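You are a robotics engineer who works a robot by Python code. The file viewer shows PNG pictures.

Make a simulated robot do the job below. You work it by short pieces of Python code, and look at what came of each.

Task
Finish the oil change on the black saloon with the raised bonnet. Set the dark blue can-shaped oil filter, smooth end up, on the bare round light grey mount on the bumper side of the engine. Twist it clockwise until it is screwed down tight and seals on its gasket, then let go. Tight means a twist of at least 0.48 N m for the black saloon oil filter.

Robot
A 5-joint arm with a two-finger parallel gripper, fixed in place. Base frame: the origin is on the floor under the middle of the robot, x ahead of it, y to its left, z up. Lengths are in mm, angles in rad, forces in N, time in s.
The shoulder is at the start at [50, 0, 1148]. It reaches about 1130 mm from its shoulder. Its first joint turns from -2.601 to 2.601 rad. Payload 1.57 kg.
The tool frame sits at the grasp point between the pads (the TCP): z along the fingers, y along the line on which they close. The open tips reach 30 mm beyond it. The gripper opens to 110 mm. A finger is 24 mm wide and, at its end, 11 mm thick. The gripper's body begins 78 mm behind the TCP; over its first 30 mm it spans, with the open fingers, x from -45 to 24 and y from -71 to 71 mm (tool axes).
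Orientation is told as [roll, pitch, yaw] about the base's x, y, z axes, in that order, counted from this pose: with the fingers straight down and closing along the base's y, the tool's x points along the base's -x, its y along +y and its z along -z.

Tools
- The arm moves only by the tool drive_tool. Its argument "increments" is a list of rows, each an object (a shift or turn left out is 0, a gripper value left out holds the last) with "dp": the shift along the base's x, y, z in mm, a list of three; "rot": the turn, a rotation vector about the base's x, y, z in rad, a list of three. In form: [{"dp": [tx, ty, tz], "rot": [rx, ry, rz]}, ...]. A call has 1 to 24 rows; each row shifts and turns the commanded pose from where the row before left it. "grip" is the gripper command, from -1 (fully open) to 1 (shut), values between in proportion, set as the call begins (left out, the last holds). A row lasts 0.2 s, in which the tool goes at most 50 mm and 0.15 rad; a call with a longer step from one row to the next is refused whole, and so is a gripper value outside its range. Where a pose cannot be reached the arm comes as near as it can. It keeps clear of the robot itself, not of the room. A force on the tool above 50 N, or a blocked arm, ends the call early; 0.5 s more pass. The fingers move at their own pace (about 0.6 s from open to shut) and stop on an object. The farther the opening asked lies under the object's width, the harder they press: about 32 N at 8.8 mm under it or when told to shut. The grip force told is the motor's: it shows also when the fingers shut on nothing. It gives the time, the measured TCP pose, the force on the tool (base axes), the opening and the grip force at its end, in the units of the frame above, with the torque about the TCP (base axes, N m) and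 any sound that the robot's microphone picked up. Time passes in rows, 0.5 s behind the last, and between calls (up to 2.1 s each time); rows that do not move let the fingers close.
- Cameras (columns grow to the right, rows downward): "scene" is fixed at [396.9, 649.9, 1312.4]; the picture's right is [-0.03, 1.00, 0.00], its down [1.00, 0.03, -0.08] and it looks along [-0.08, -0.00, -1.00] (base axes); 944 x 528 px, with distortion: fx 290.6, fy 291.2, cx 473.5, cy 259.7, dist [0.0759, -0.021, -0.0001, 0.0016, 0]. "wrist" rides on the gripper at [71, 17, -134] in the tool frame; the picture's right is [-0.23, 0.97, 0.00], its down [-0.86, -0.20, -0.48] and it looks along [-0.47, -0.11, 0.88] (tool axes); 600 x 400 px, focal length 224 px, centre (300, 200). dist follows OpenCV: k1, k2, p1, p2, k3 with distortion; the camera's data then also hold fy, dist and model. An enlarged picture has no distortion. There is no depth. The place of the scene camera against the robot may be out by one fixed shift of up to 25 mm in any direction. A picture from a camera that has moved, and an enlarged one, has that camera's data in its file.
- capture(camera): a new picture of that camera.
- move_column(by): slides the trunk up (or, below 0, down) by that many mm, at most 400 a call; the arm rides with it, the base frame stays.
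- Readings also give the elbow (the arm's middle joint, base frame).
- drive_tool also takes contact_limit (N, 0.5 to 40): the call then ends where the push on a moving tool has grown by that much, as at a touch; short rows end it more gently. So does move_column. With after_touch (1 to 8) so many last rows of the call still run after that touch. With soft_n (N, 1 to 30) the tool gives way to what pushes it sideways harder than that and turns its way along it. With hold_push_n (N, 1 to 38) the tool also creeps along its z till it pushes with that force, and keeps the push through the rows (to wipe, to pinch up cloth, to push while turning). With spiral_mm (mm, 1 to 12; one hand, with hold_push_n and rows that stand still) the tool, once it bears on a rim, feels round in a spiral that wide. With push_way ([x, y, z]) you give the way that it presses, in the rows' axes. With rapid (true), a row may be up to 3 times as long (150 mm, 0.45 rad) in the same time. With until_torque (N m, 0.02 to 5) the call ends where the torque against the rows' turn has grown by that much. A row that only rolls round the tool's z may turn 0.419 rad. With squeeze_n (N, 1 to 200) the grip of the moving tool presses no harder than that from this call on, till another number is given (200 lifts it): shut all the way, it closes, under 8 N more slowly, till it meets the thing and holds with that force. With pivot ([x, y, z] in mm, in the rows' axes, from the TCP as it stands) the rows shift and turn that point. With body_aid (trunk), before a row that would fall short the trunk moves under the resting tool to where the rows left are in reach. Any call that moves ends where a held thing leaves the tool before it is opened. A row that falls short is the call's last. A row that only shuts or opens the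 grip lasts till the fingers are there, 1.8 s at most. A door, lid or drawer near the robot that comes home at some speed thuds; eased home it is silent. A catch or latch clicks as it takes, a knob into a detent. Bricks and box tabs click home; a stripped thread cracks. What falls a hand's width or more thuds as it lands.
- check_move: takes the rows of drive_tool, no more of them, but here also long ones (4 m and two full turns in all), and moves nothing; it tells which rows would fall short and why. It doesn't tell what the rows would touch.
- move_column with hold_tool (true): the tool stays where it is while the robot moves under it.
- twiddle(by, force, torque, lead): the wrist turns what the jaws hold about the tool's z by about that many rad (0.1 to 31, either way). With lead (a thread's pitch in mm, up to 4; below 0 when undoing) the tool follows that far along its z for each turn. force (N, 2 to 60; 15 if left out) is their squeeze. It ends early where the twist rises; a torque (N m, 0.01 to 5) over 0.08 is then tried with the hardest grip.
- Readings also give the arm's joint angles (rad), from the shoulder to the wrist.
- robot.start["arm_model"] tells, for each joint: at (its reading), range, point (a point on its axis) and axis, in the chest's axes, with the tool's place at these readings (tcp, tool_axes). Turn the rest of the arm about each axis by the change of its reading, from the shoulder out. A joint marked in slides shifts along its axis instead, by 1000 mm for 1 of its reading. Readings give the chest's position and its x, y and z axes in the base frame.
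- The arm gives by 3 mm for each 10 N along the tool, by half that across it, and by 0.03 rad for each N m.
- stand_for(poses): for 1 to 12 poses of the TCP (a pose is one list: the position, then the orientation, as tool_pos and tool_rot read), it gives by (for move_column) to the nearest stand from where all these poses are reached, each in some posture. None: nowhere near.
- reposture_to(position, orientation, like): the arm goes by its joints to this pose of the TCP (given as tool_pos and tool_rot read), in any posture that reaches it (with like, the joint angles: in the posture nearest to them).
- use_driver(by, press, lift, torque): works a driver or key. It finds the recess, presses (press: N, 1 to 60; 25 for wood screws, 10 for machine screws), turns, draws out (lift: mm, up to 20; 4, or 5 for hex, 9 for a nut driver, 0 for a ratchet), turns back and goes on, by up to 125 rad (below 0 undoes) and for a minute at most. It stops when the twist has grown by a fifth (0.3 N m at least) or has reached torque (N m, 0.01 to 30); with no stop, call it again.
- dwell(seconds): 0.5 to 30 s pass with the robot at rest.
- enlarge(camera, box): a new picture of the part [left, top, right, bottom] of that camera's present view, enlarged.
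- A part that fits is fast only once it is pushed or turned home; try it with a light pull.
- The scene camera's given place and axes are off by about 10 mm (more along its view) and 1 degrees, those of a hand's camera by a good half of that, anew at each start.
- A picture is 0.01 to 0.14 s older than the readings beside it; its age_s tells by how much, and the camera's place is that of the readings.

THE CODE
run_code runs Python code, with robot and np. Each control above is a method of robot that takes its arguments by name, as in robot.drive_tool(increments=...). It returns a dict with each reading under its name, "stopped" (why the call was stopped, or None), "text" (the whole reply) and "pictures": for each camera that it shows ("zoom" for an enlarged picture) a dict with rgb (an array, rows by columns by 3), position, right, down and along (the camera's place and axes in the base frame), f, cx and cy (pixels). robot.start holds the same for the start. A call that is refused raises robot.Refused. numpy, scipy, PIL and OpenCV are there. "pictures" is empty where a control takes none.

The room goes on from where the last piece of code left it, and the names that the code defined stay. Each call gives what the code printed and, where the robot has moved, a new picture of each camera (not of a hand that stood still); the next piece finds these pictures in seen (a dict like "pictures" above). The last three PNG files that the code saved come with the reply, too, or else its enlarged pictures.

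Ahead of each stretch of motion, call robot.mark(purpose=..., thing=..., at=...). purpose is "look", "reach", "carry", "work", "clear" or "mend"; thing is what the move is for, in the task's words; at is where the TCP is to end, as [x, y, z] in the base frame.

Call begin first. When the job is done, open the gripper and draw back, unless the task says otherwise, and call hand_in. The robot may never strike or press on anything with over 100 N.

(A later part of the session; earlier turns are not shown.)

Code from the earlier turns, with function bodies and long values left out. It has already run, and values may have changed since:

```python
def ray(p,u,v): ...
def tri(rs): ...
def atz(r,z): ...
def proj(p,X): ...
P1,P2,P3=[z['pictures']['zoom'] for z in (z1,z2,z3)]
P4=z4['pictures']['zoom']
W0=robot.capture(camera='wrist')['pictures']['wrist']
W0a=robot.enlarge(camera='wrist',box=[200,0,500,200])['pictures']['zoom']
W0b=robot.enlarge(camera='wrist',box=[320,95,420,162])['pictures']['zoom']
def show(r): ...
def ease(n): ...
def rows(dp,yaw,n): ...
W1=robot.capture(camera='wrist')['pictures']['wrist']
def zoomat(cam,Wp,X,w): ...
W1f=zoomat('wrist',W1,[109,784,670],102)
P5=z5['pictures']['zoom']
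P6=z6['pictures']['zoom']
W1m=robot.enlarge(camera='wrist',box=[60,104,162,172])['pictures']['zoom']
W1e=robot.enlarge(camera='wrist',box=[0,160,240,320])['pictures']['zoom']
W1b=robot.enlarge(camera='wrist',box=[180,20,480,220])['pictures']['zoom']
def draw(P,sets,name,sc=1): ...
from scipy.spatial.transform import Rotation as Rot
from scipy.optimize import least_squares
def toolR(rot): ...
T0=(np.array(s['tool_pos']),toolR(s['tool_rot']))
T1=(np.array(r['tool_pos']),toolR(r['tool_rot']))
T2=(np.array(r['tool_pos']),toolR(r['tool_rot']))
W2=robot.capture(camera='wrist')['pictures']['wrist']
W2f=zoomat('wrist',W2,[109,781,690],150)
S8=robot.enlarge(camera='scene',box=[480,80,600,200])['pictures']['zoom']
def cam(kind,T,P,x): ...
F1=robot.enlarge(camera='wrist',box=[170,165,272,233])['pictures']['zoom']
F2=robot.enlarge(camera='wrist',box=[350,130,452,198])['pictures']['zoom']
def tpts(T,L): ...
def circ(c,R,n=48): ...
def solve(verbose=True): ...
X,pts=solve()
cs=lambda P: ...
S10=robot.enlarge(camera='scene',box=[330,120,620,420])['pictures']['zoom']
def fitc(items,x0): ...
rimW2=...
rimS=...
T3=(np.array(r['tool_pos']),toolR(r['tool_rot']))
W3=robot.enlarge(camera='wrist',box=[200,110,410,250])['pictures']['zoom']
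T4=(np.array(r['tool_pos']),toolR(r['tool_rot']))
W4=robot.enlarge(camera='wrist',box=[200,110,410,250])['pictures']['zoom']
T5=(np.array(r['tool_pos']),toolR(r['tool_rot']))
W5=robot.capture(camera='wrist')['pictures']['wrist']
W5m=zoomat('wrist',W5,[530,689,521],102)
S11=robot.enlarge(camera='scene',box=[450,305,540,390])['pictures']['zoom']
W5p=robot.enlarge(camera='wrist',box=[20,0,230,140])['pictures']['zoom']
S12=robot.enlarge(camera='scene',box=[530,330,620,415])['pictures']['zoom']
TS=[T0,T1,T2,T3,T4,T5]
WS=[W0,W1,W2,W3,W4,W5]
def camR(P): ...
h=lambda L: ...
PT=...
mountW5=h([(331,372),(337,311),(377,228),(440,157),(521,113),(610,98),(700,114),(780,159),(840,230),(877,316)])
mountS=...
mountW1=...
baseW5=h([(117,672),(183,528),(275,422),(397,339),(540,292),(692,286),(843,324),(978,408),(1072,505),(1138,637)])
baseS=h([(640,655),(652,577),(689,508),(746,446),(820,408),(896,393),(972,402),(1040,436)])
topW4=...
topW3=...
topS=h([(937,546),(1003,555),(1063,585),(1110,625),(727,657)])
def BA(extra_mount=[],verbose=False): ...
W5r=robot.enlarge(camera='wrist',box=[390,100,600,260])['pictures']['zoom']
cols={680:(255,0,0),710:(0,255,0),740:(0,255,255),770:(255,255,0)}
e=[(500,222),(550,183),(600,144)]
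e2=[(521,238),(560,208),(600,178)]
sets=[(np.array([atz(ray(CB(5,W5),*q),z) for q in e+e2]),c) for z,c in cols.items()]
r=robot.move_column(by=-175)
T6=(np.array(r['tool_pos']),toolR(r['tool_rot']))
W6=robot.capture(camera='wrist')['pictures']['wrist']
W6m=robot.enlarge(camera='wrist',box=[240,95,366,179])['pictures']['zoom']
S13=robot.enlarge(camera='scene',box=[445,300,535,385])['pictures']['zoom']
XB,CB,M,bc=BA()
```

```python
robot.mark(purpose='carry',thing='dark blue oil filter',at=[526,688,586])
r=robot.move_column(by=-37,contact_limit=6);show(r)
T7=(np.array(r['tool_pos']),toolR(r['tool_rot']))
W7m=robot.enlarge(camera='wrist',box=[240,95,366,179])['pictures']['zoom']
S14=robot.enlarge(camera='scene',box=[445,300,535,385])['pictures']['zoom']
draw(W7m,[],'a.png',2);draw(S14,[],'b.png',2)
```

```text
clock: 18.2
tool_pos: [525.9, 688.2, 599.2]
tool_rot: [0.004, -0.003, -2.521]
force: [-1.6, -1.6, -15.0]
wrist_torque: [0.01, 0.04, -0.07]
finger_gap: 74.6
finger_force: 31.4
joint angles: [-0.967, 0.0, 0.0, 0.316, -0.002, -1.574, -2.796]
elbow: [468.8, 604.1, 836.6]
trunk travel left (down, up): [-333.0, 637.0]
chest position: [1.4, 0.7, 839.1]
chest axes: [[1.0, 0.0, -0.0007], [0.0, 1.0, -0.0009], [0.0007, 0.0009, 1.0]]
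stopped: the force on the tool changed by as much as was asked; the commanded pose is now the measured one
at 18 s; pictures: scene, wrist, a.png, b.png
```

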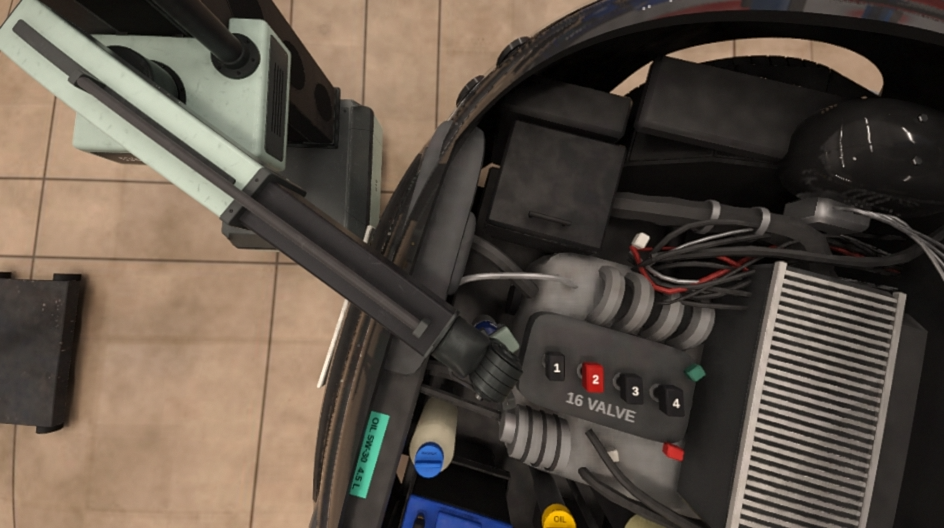

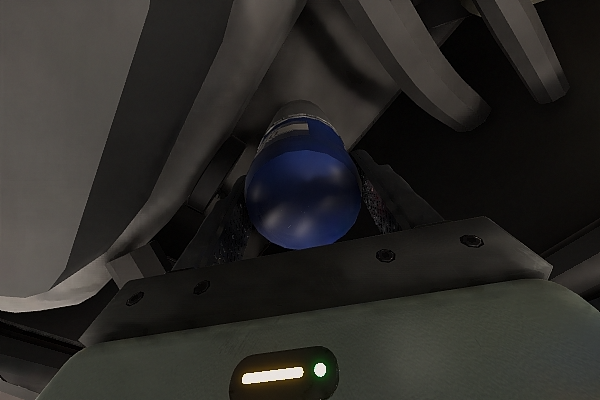

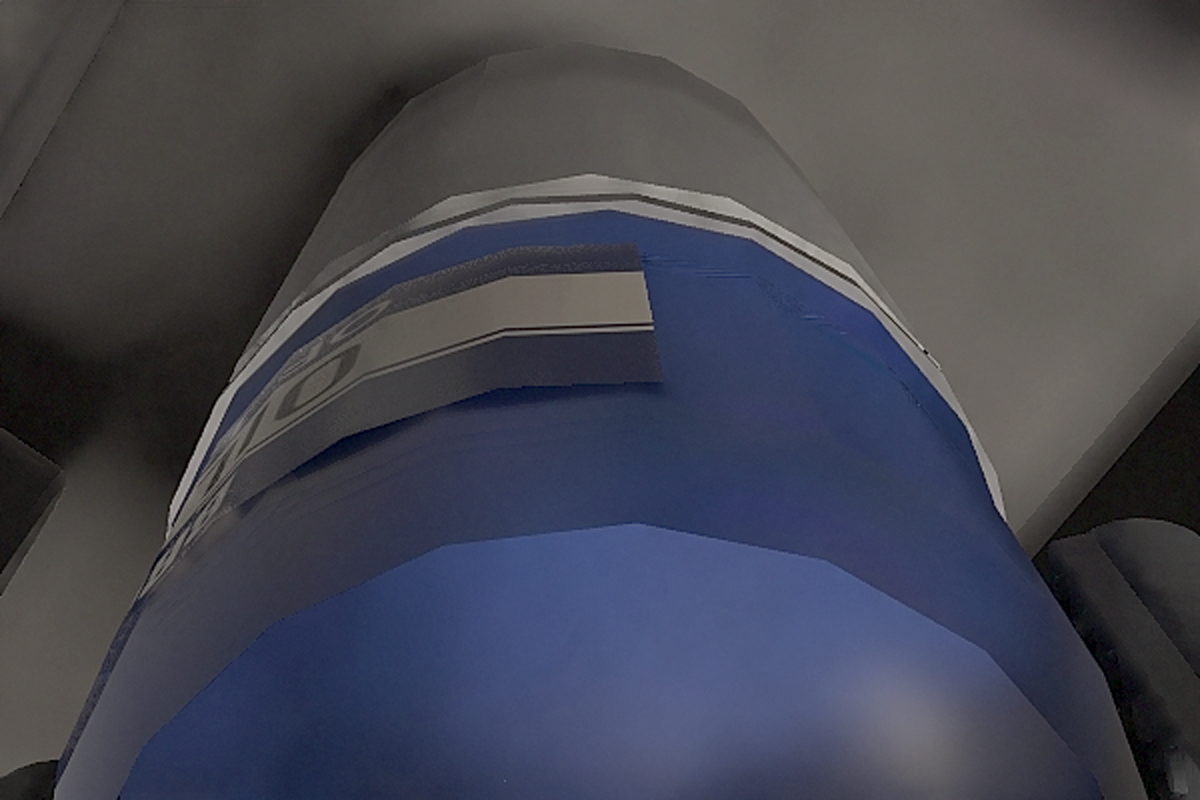

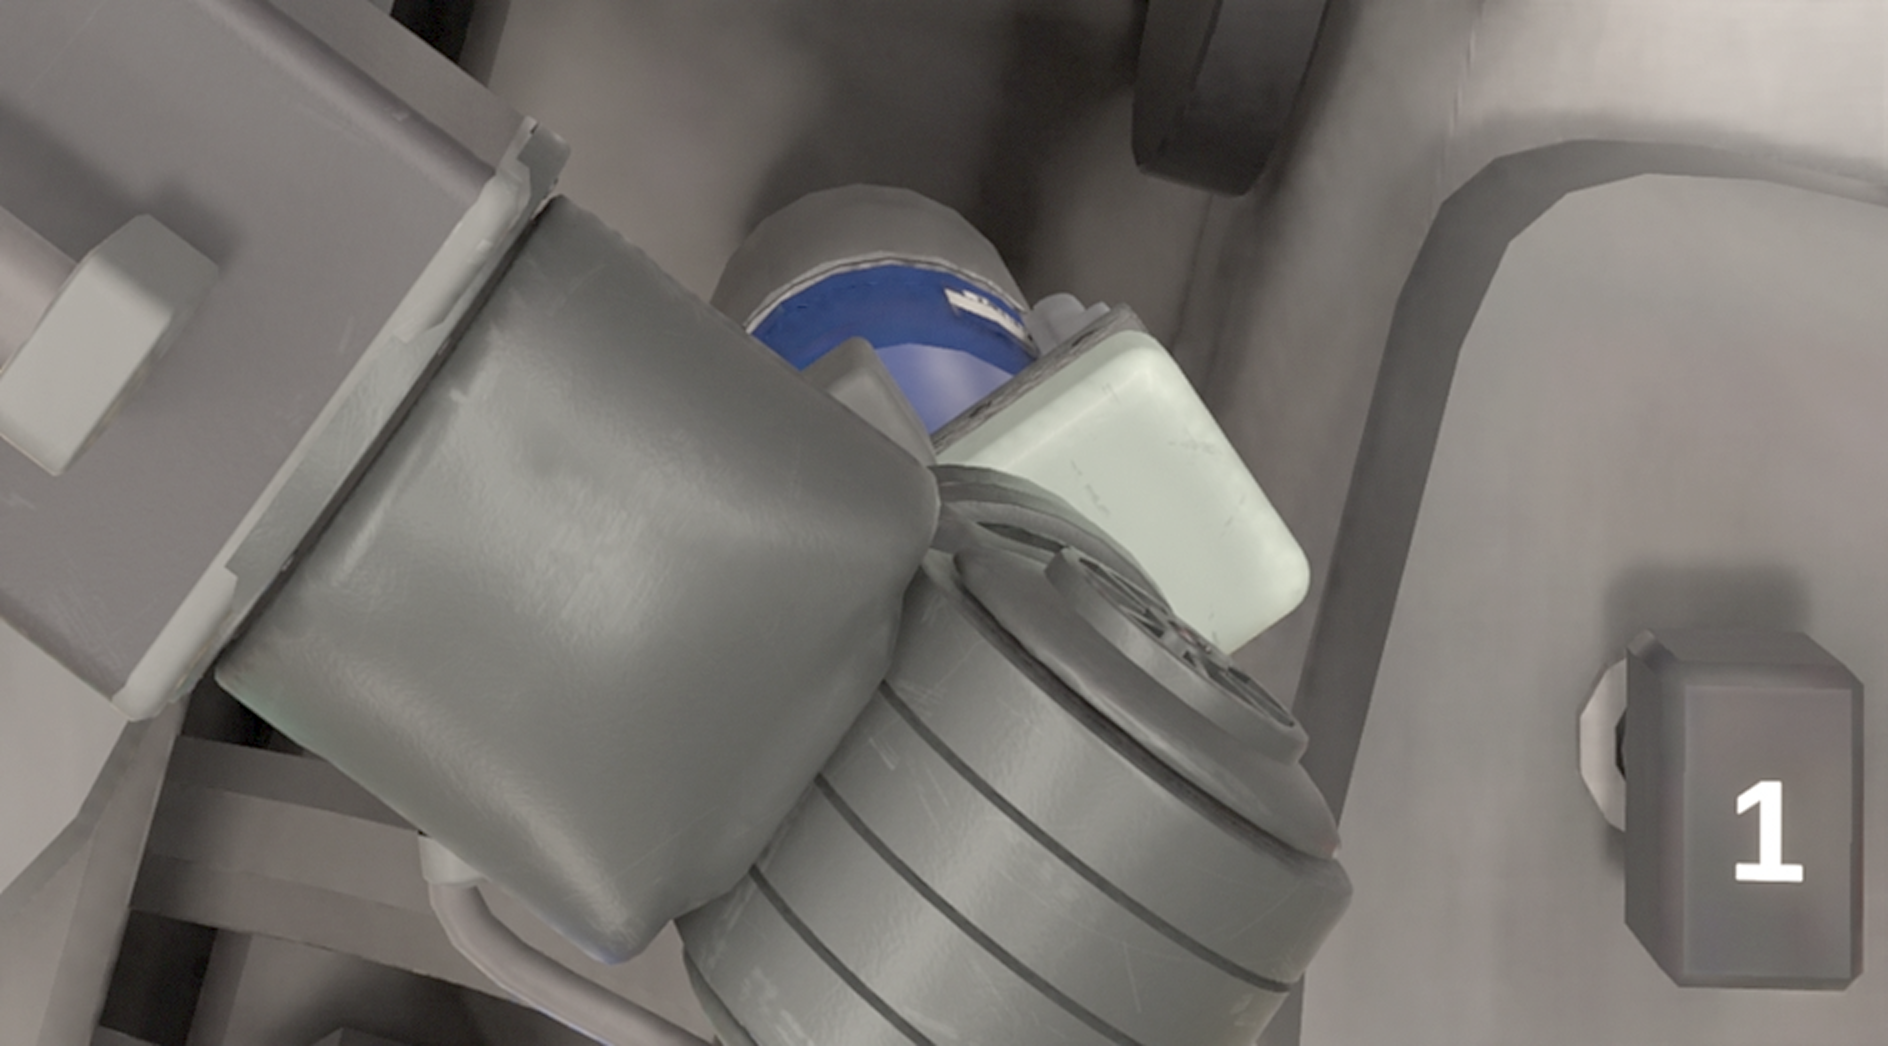

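```python
robot.mark(purpose='work',thing='dark blue oil filter',at=[526,688,596])
r=robot.drive_tool(increments=[{'rot':[0,0,-0.1]}]+[{'rot':[0,0,-0.2]}]*18,hold_push_n=4,until_torque=0.35);show(r)
W8m=robot.enlarge(camera='wrist',box=[240,95,366,179])['pictures']['zoom']
S15=robot.enlarge(camera='scene',box=[445,300,535,385])['pictures']['zoom']
draw(W8m,[],'a.png',2);draw(S15,[],'b.png',2)
```

```text
clock: 18.9
tool_pos: [525.4, 688.2, 600.1]
tool_rot: [0.003, -0.006, -2.568]
force: [0.2, -0.4, -2.7]
wrist_torque: [-0.01, 0.0, 0.0]
finger_gap: 74.6
finger_force: 31.0
joint angles: [-0.967, 0.0, 0.0, 0.318, -0.003, -1.574, -2.747]
elbow: [469.5, 608.4, 839.1]
out of reach, approached as far as the arm can: row 1 (row 1: the arm can't take that pose from this posture; short by 0.0 mm and 0.052 rad)
joints allow a turn about the tool's z of: [5.585, -0.175]
trunk travel left (down, up): [-333.0, 637.0]
chest position: [0.1, -0.1, 838.7]
chest axes: [[1.0, 0.0, -0.0002], [0.0, 1.0, -0.0003], [0.0002, 0.0003, 1.0]]
at 19 s; pictures: scene, wrist, a.png, b.png
```

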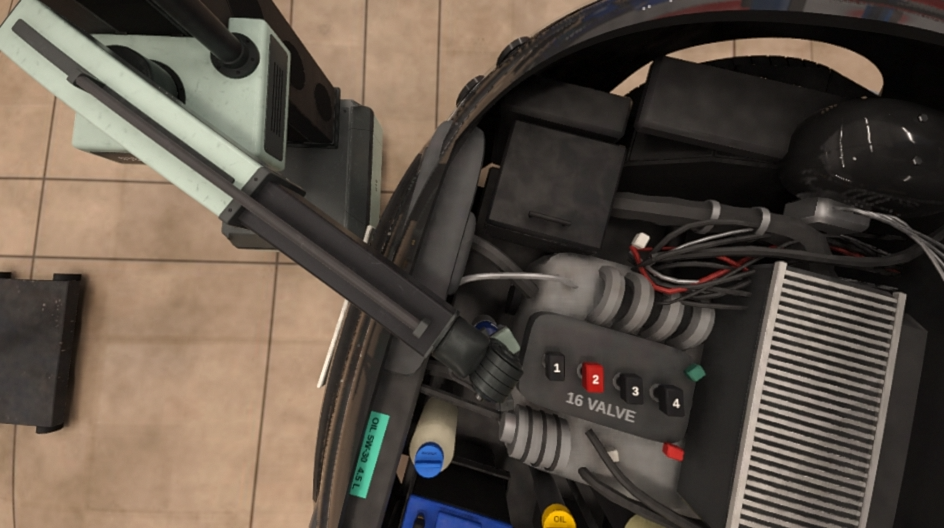

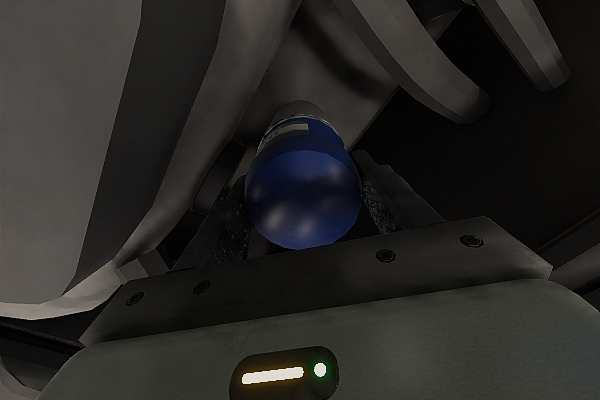

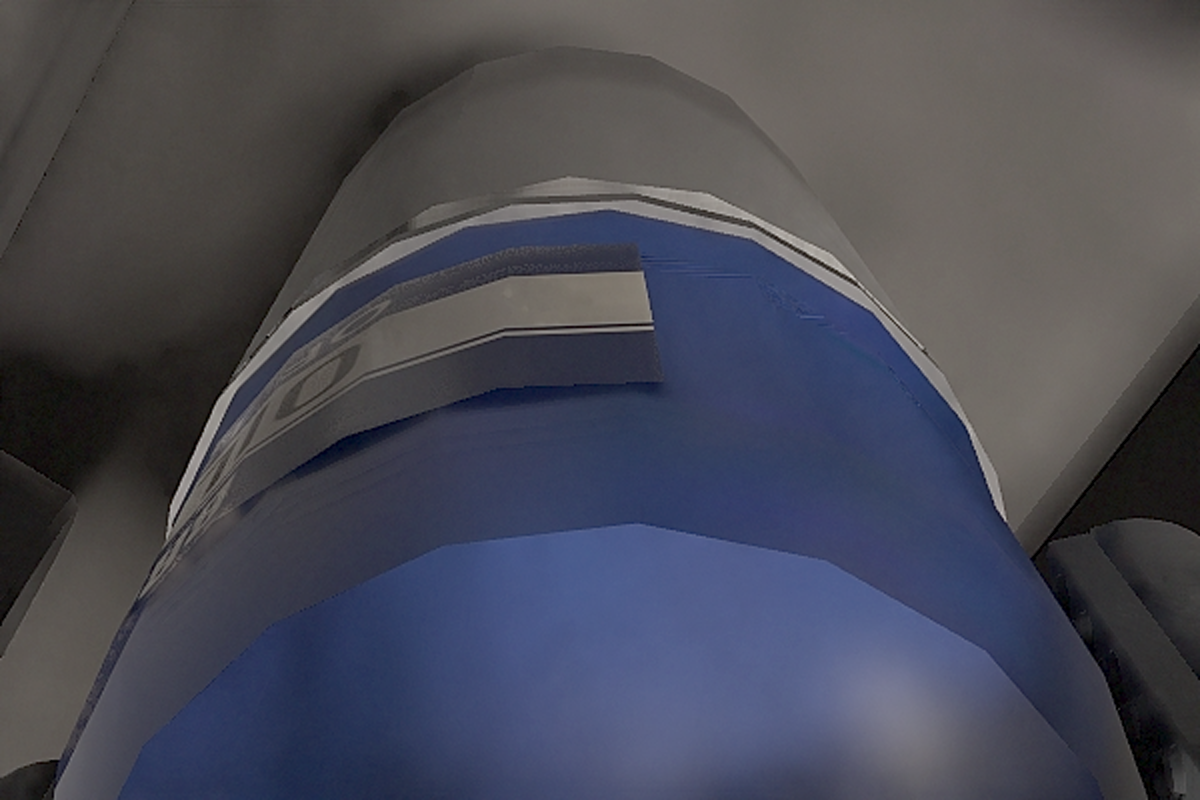

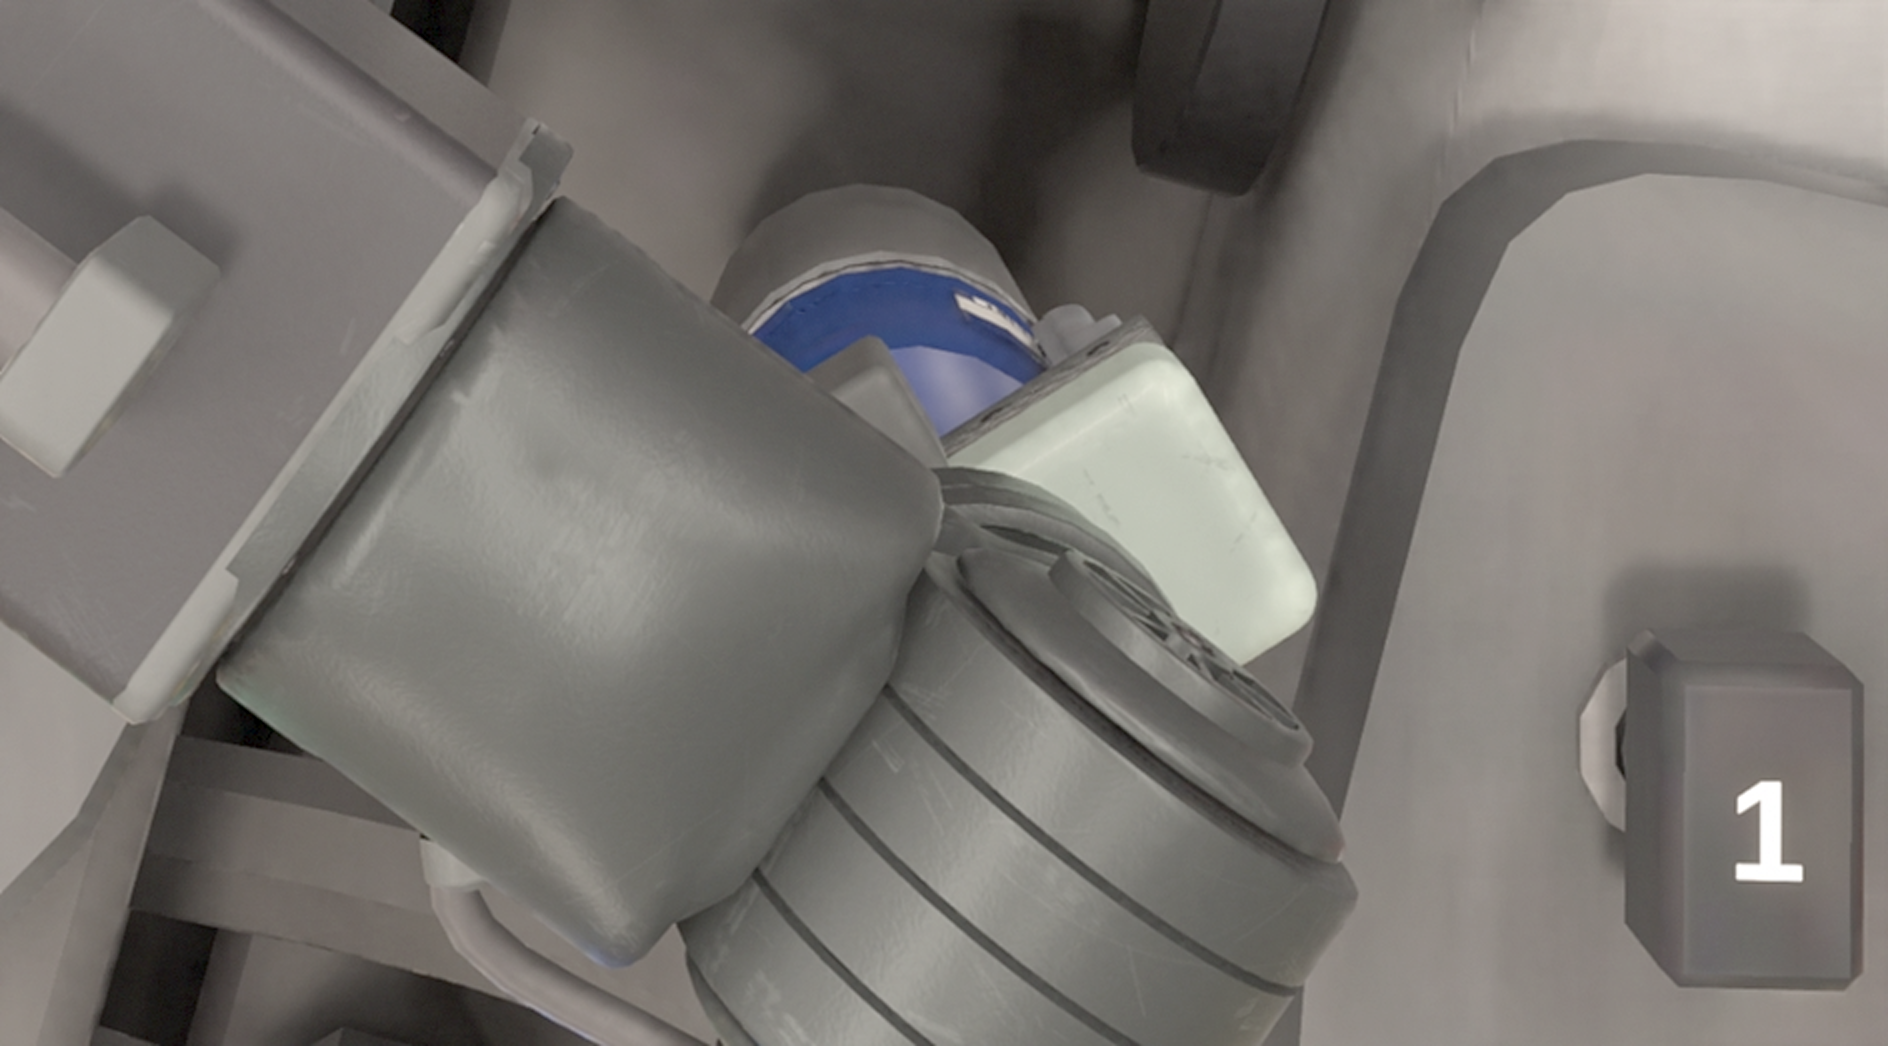

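```python
robot.mark(purpose='work',thing='dark blue oil filter',at=[526,688,596])
r=robot.move_column(by=-4);show(r)
print(robot.check_move(increments=[{'rot':[0,0,-0.2]}]*20)['text'])
W8m=robot.enlarge(camera='wrist',box=[240,95,366,179])['pictures']['zoom']
draw(W8m,[],'a.png',2)
```

```text
clock: 19.5
tool_pos: [524.1, 688.1, 597.4]
tool_rot: [0.004, 0.001, -2.57]
force: [0.8, 1.0, 20.5]
wrist_torque: [-0.04, -0.02, 0.02]
finger_gap: 74.6
finger_force: 31.2
joint angles: [-0.967, 0.0, 0.0, 0.318, -0.003, -1.573, -2.747]
elbow: [467.2, 607.4, 837.6]
trunk travel left (down, up): [-329.0, 641.0]
chest position: [0.1, 0.4, 835.5]
chest axes: [[1.0, 0.0, 0.001], [0.0, 1.0, 0.0012], [-0.001, -0.0012, 1.0]]
every row is in reach
at 20 s; pictures: scene, wrist, a.png
```

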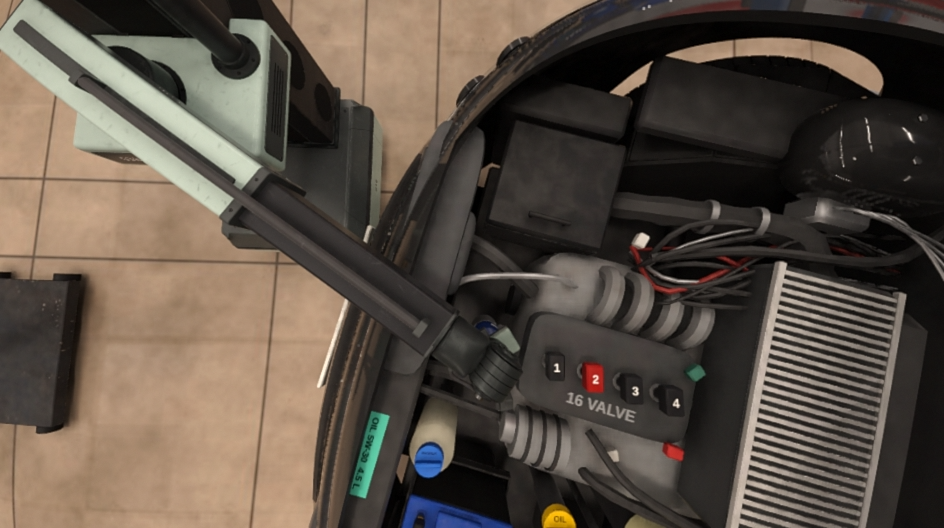

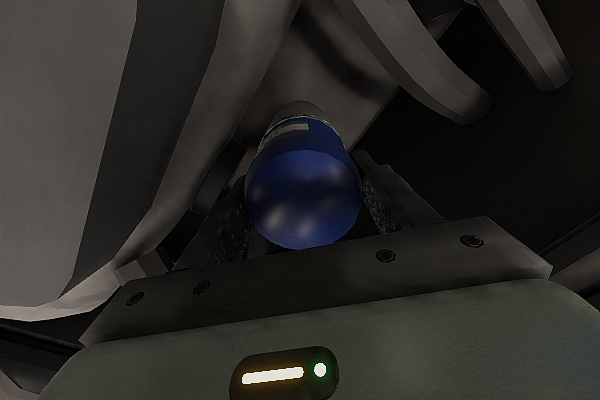

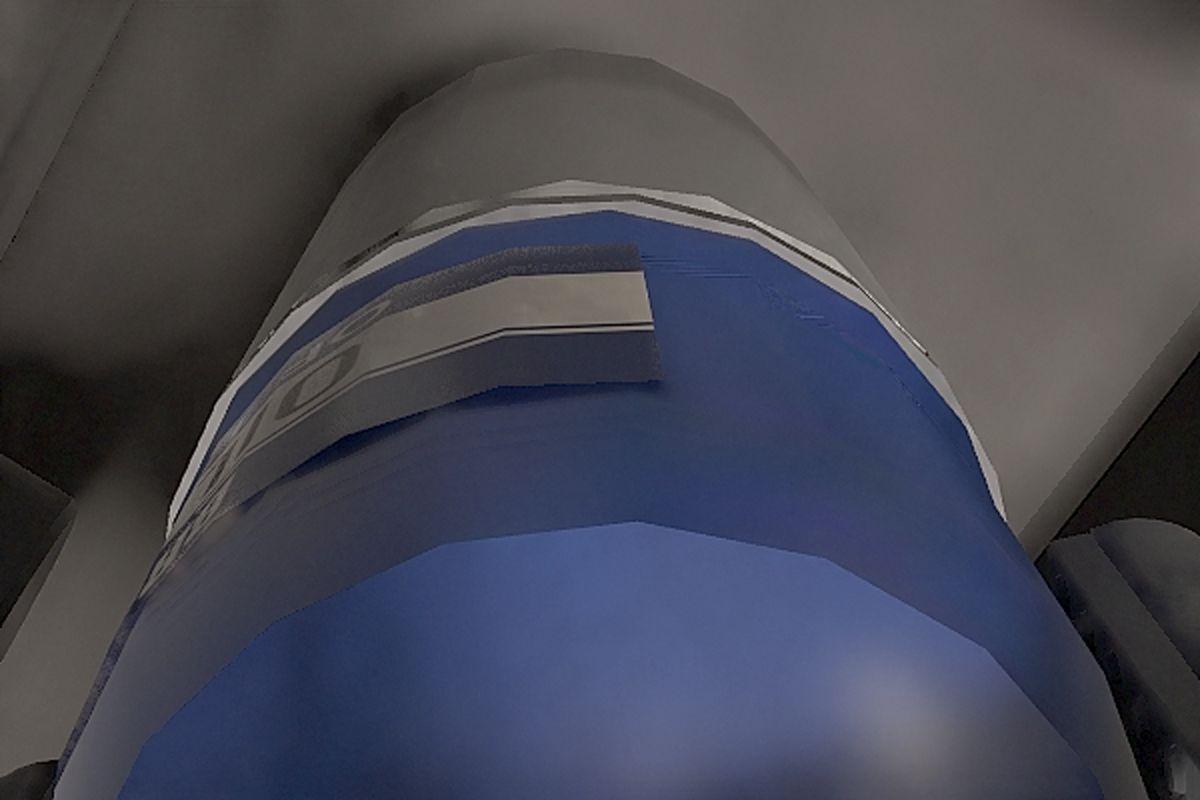

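```python
robot.mark(purpose='work',thing='dark blue oil filter',at=[525,688,596])
r=robot.drive_tool(increments=[{'rot':[0,0,-0.1]}]+[{'rot':[0,0,-0.2]}]*14,until_torque=0.4);show(r)
W8m=robot.enlarge(camera='wrist',box=[240,95,366,179])['pictures']['zoom']
S15=robot.enlarge(camera='scene',box=[445,300,535,385])['pictures']['zoom']
draw(W8m,[],'a.png',2);draw(S15,[],'b.png',1)
```

```text
clock: 23.4
tool_pos: [527.0, 688.5, 596.2]
tool_rot: [-0.003, -0.009, 0.815]
force: [5.2, 3.7, 1.0]
wrist_torque: [-0.02, -0.26, 0.07]
finger_gap: 74.6
finger_force: 31.0
joint angles: [-0.967, 0.0, 0.0, 0.316, -0.003, -1.562, 0.152]
elbow: [468.3, 605.3, 835.8]
joints allow a turn about the tool's z of: [2.793, -3.142]
trunk travel left (down, up): [-329.0, 641.0]
chest position: [0.2, -0.2, 834.2]
chest axes: [[1.0, 0.0, -0.0002], [0.0, 1.0, -0.0001], [0.0002, 0.0001, 1.0]]
at 23 s; pictures: scene, wrist, a.png, b.png
```

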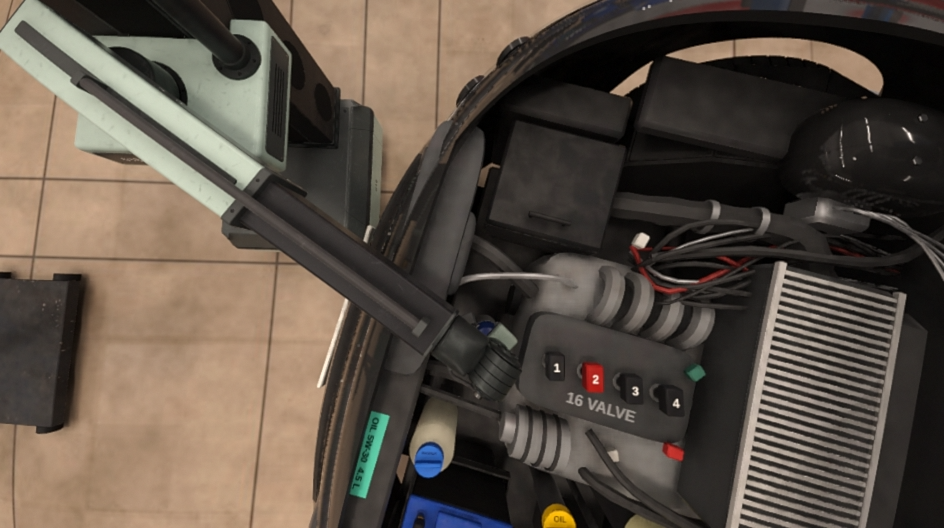

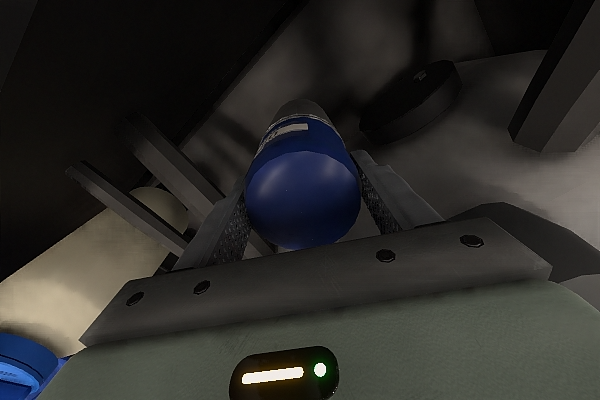

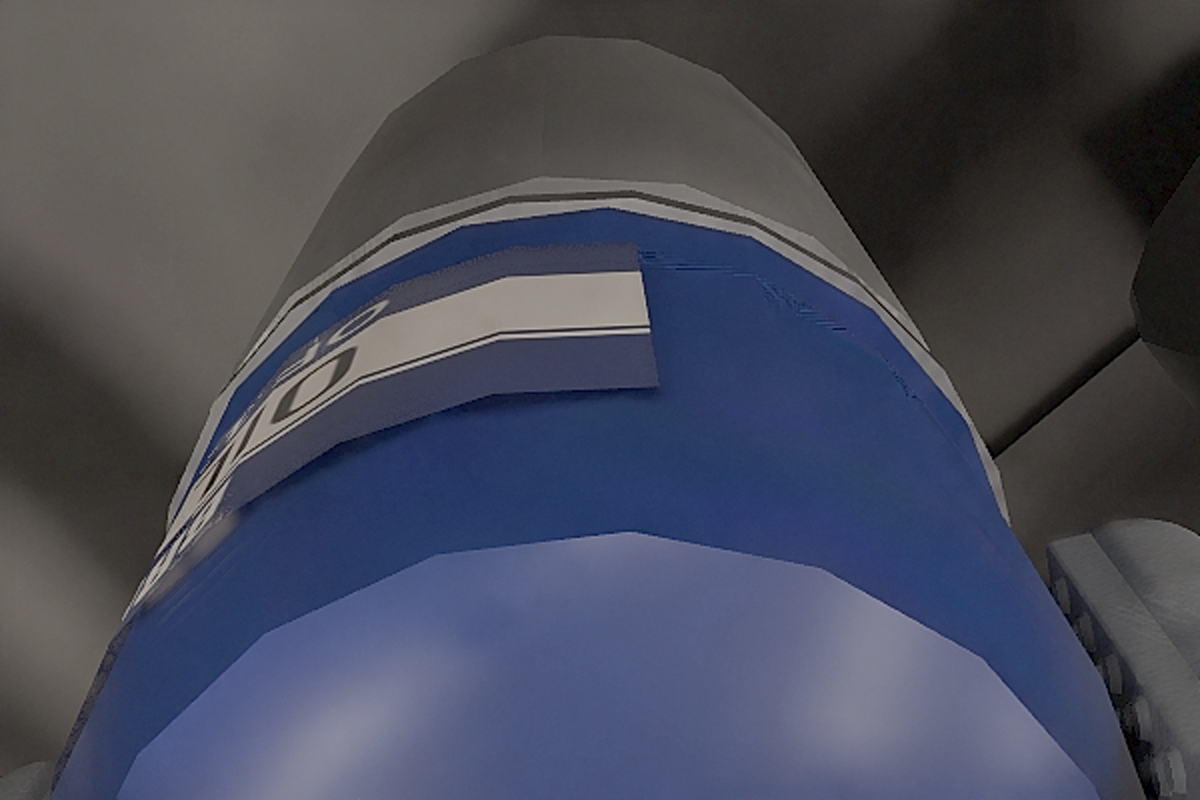

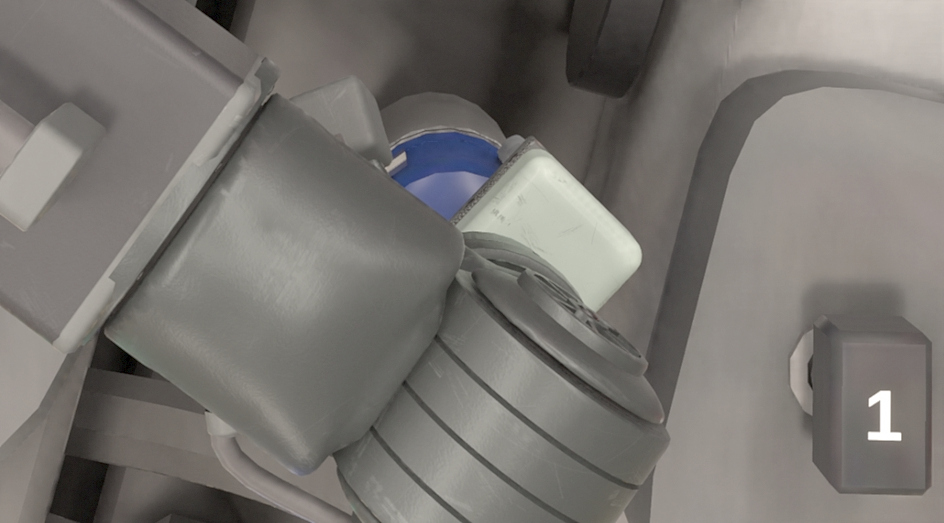

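```python
robot.mark(purpose='work',thing='dark blue oil filter',at=[526,688,595])
r=robot.move_column(by=-1);print(r['force'],r['wrist_torque'],r['tool_pos'])
r=robot.drive_tool(increments=[{'rot':[0,0,-0.135]}]*20,until_torque=0.25);show(r)
W8m=robot.enlarge(camera='wrist',box=[240,95,366,179])['pictures']['zoom']
S15=robot.enlarge(camera='scene',box=[445,300,535,385])['pictures']['zoom']
draw(W8m,[],'a.png',2);draw(S15,[],'b.png',1)
```

```text
[5.4, 4.5, 16.7] [-0.02, -0.27, 0.06] [527.0, 688.5, 596.2]
clock: 28.4
tool_pos: [526.2, 687.6, 594.9]
tool_rot: [-0.001, -0.008, -1.88]
force: [-0.1, -2.2, -17.2]
wrist_torque: [-0.02, 0.24, 0.09]
finger_gap: 74.6
finger_force: 31.1
joint angles: [-0.967, 0.0, 0.0, 0.316, -0.003, -1.576, 2.847]
elbow: [465.1, 608.8, 836.4]
joints allow a turn about the tool's z of: [0.0, -5.76]
trunk travel left (down, up): [-328.0, 642.0]
chest position: [1.4, 0.3, 835.4]
chest axes: [[1.0, 0.0, -0.0009], [0.0, 1.0, -0.0011], [0.0009, 0.0011, 1.0]]
at 28 s; pictures: scene, wrist, a.png, b.png
```

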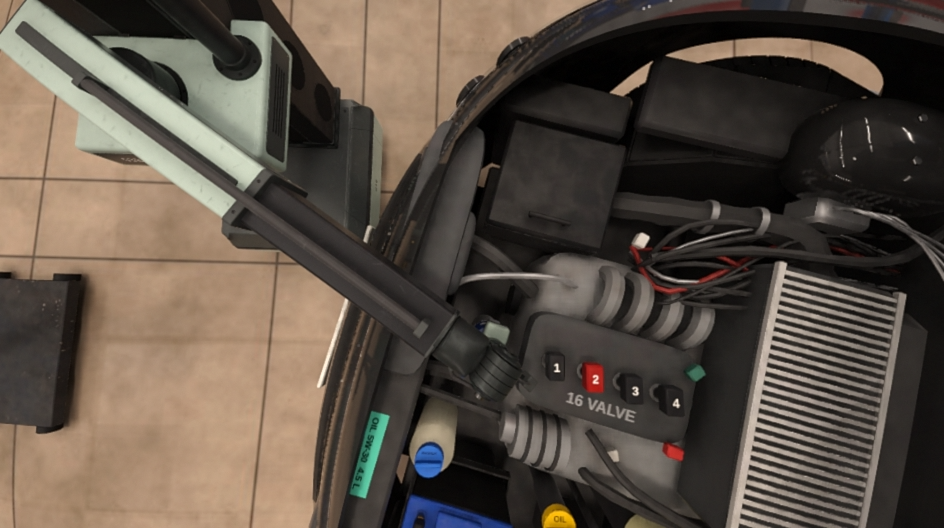

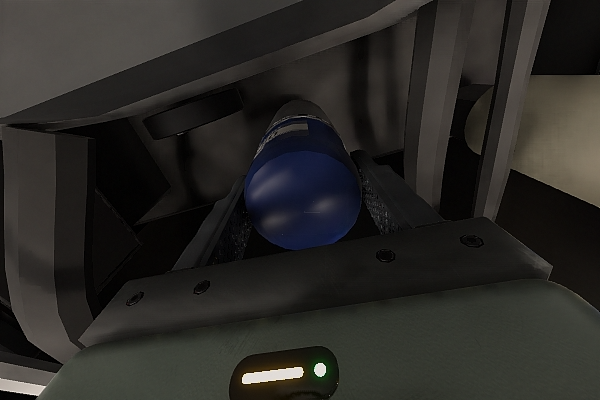

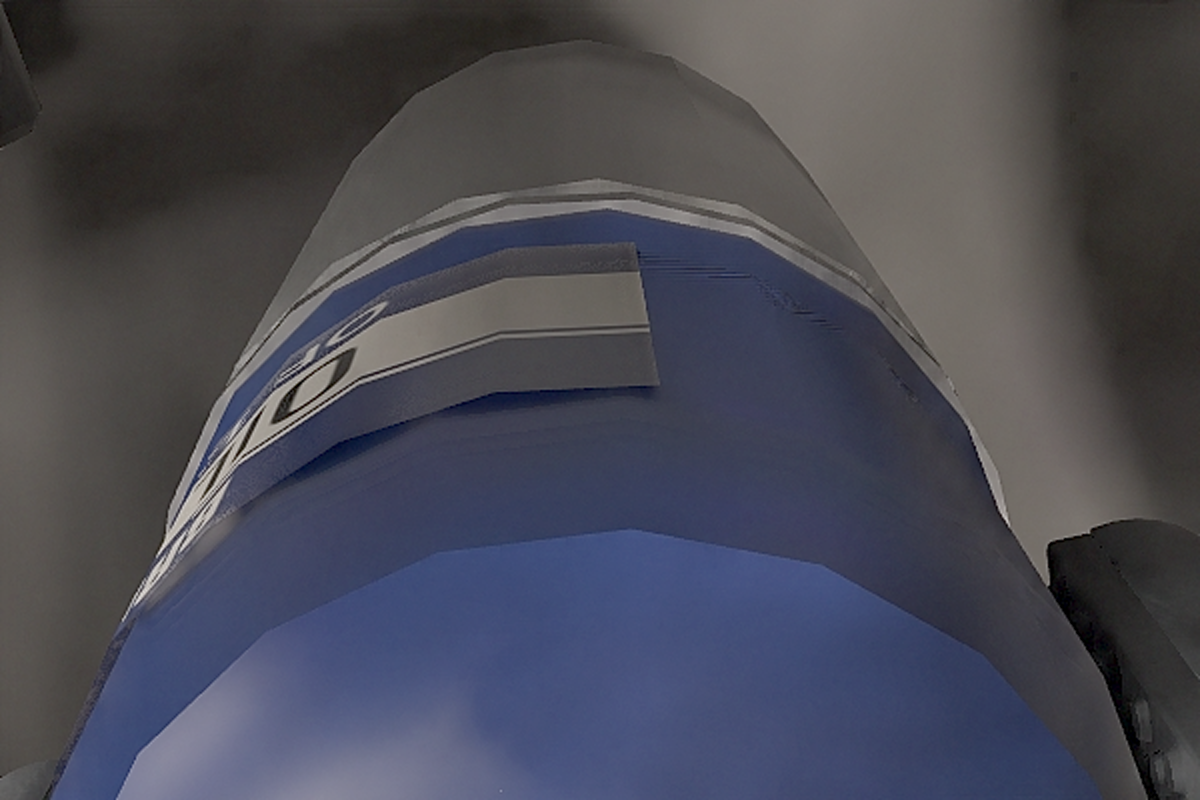

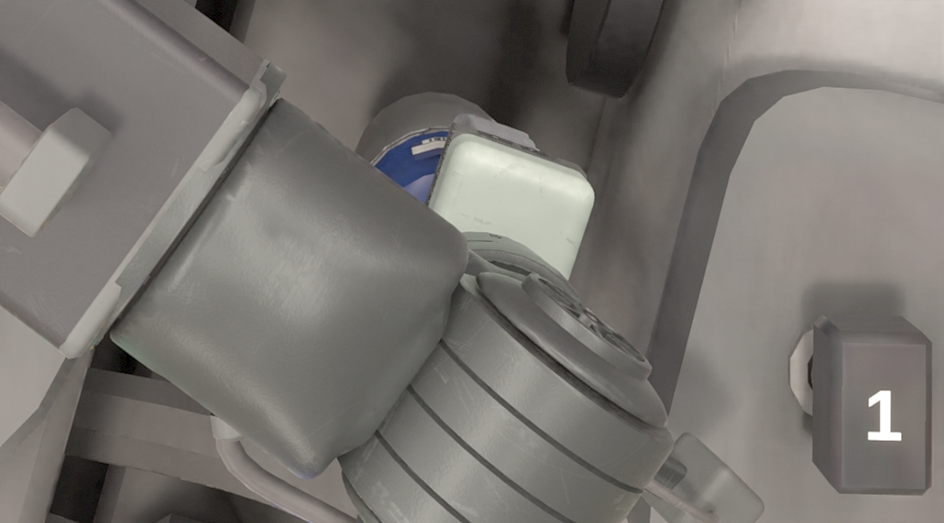

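```python
for uv in ((305,27.5),(280,71),(255,113),(227,158)):
    print([round(float(np.hypot(*(atz(ray(CB(5,W5),*uv),z)[:2]-[526.3,688.2]))),1) for z in (500,530,560,590)])
nrm=np.array([0.235,0.972])
for uv in ((305,27.5),(280,71),(255,113),(227,158)):
    print('n',[round(float(nrm@(atz(ray(CB(5,W5),*uv),z)[:2]-[526.3,688.2])),1) for z in (500,530,560,590)])
Wn=seen['wrist'];Tn=(np.array(r['tool_pos']),toolR(r['tool_rot']))
draw(Wn,[],'a.png',2);draw(W6,[],'b.png',2)
for uv in ((300,12),(270,72),(240,127)):
    print('n6',[round(float(nrm@(atz(ray(CB(6,W6),*uv),z)[:2]-[526.3,688.2])),1) for z in (500,530,560,590)])
for uv in ((607,97),(591,167)):
    print('s',[round(float(nrm@(atz(ray(CB(-1,S13),*uv),z)[:2]-[526.3,688.2])),1) for z in (400,450,500,530,560,590)])
```

```text
[139.0, 134.2, 129.5, 124.8]
[87.7, 86.3, 85.0, 83.8]
[80.6, 76.3, 72.5, 69.0]
[154.9, 142.0, 129.4, 116.9]
n [75.3, 73.2, 71.0, 68.9]
n [74.0, 71.9, 69.9, 67.9]
n [73.7, 71.7, 69.7, 67.7]
n [75.3, 73.1, 71.0, 68.9]
n6 [69.5, 66.1, 62.8, 59.5]
n6 [66.1, 63.2, 60.3, 57.3]
n6 [64.5, 61.8, 59.0, 56.3]
s [73.3, 65.3, 57.4, 52.6, 47.8, 43.1]
s [74.3, 66.2, 58.2, 53.4, 48.6, 43.8]
at 28 s; pictures: a.png, b.png
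```

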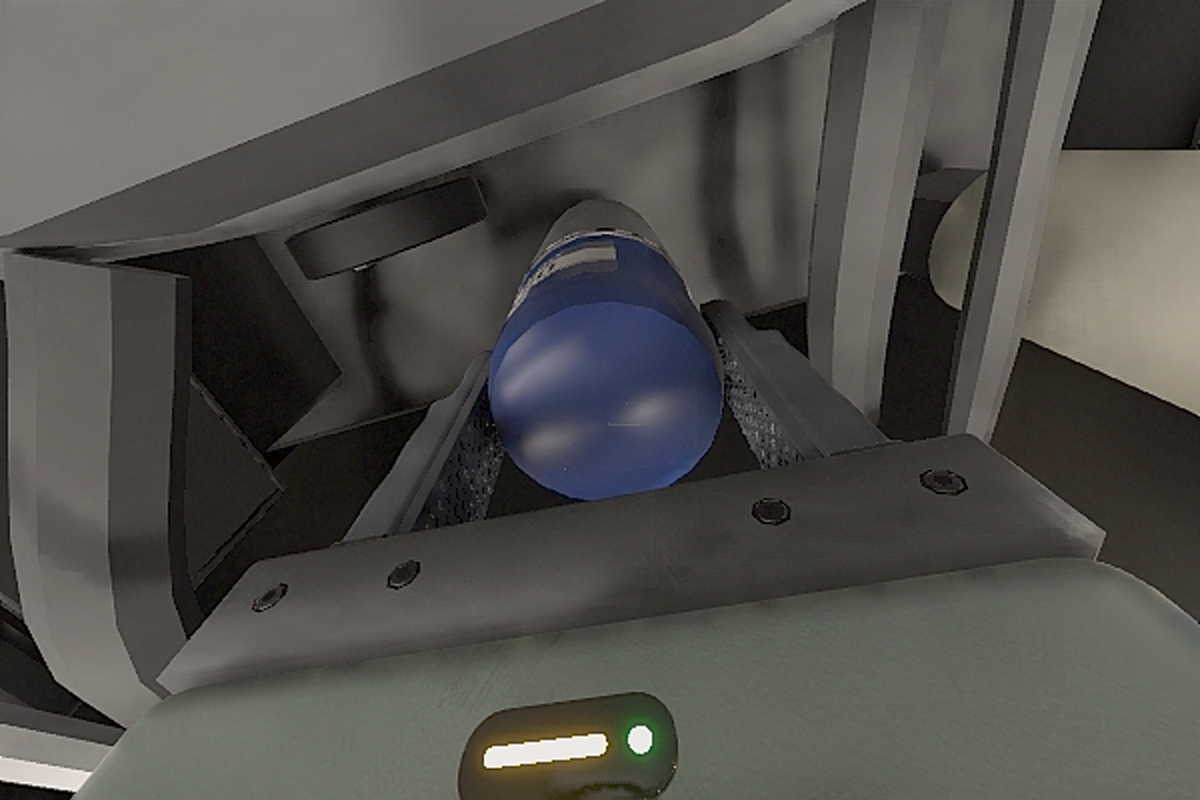

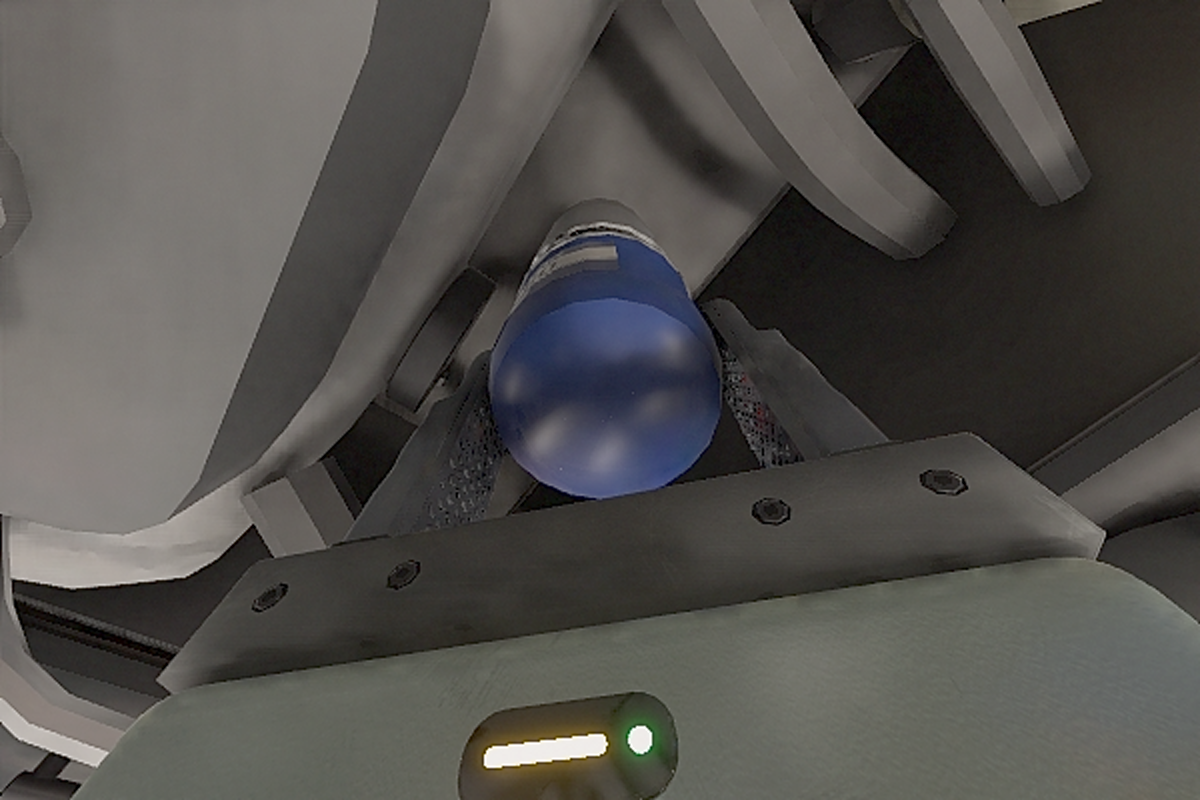

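```python
robot.mark(purpose='work',thing='dark blue oil filter',at=[526,688,596])
r=robot.drive_tool(increments=[{'dp':[0,0,0]}],grip=-0.56);print(r['finger_gap'],r['force'],r['wrist_torque'],r['tool_pos'])
Sa=robot.enlarge(camera='scene',box=[445,300,535,385])['pictures']['zoom']
if 83<r['finger_gap']<90:
    r=robot.drive_tool(increments=[{'rot':[0,0,0.2]}]+[{'rot':[0,0,0.4]}]*12+[{'rot':[0,0,0.2]}],until_torque=0.4);show(r)
    if not r['stopped']:
        r=robot.drive_tool(increments=[{'dp':[0,0,0]}],grip=1);show(r)
W8m=robot.enlarge(camera='wrist',box=[200,100,410,240])['pictures']['zoom']
S15=robot.enlarge(camera='scene',box=[445,300,535,385])['pictures']['zoom']
draw(W8m,[],'a.png',2);draw(S15,[],'b.png',1)
```

```text
85.2 [-0.5, -0.4, 0.6] [0.02, 0.03, -0.01] [526.2, 687.4, 596.2]
clock: 32.9
tool_pos: [525.8, 687.4, 596.2]
tool_rot: [0.005, -0.004, -2.961]
force: [0.6, -0.5, 0.2]
wrist_torque: [0.01, 0.02, -0.01]
finger_gap: 85.2
finger_force: 0.0
joint angles: [-0.967, 0.0, 0.0, 0.318, -0.003, -1.576, -2.354]
elbow: [467.7, 606.8, 834.3]
joints allow a turn about the tool's z of: [5.236, -0.524]
trunk travel left (down, up): [-329.0, 641.0]
chest position: [0.1, 0.6, 833.2]
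chest axes: [[1.0, 0.0, 0.0], [0.0, 1.0, -0.0001], [0.0, 0.0001, 1.0]]
clock: 34.4
tool_pos: [525.8, 687.7, 596.2]
tool_rot: [0.004, -0.001, -2.964]
force: [1.1, 0.0, 0.1]
mean force: [0.27, 0.39, 0.11]
wrist_torque: [0.04, 0.03, 0.03]
finger_gap: 74.1
finger_force: 31.8
joint angles: [-0.967, 0.0, 0.0, 0.318, -0.002, -1.574, -2.353]
elbow: [467.7, 606.8, 834.3]
joints allow a turn about the tool's z of: [5.236, -0.524]
trunk travel left (down, up): [-329.0, 641.0]
chest position: [0.1, 0.6, 833.2]
chest axes: [[1.0, 0.0, 0.0], [0.0, 1.0, -0.0001], [0.0, 0.0001, 1.0]]
at 34 s; pictures: scene, wrist, a.png, b.png
```

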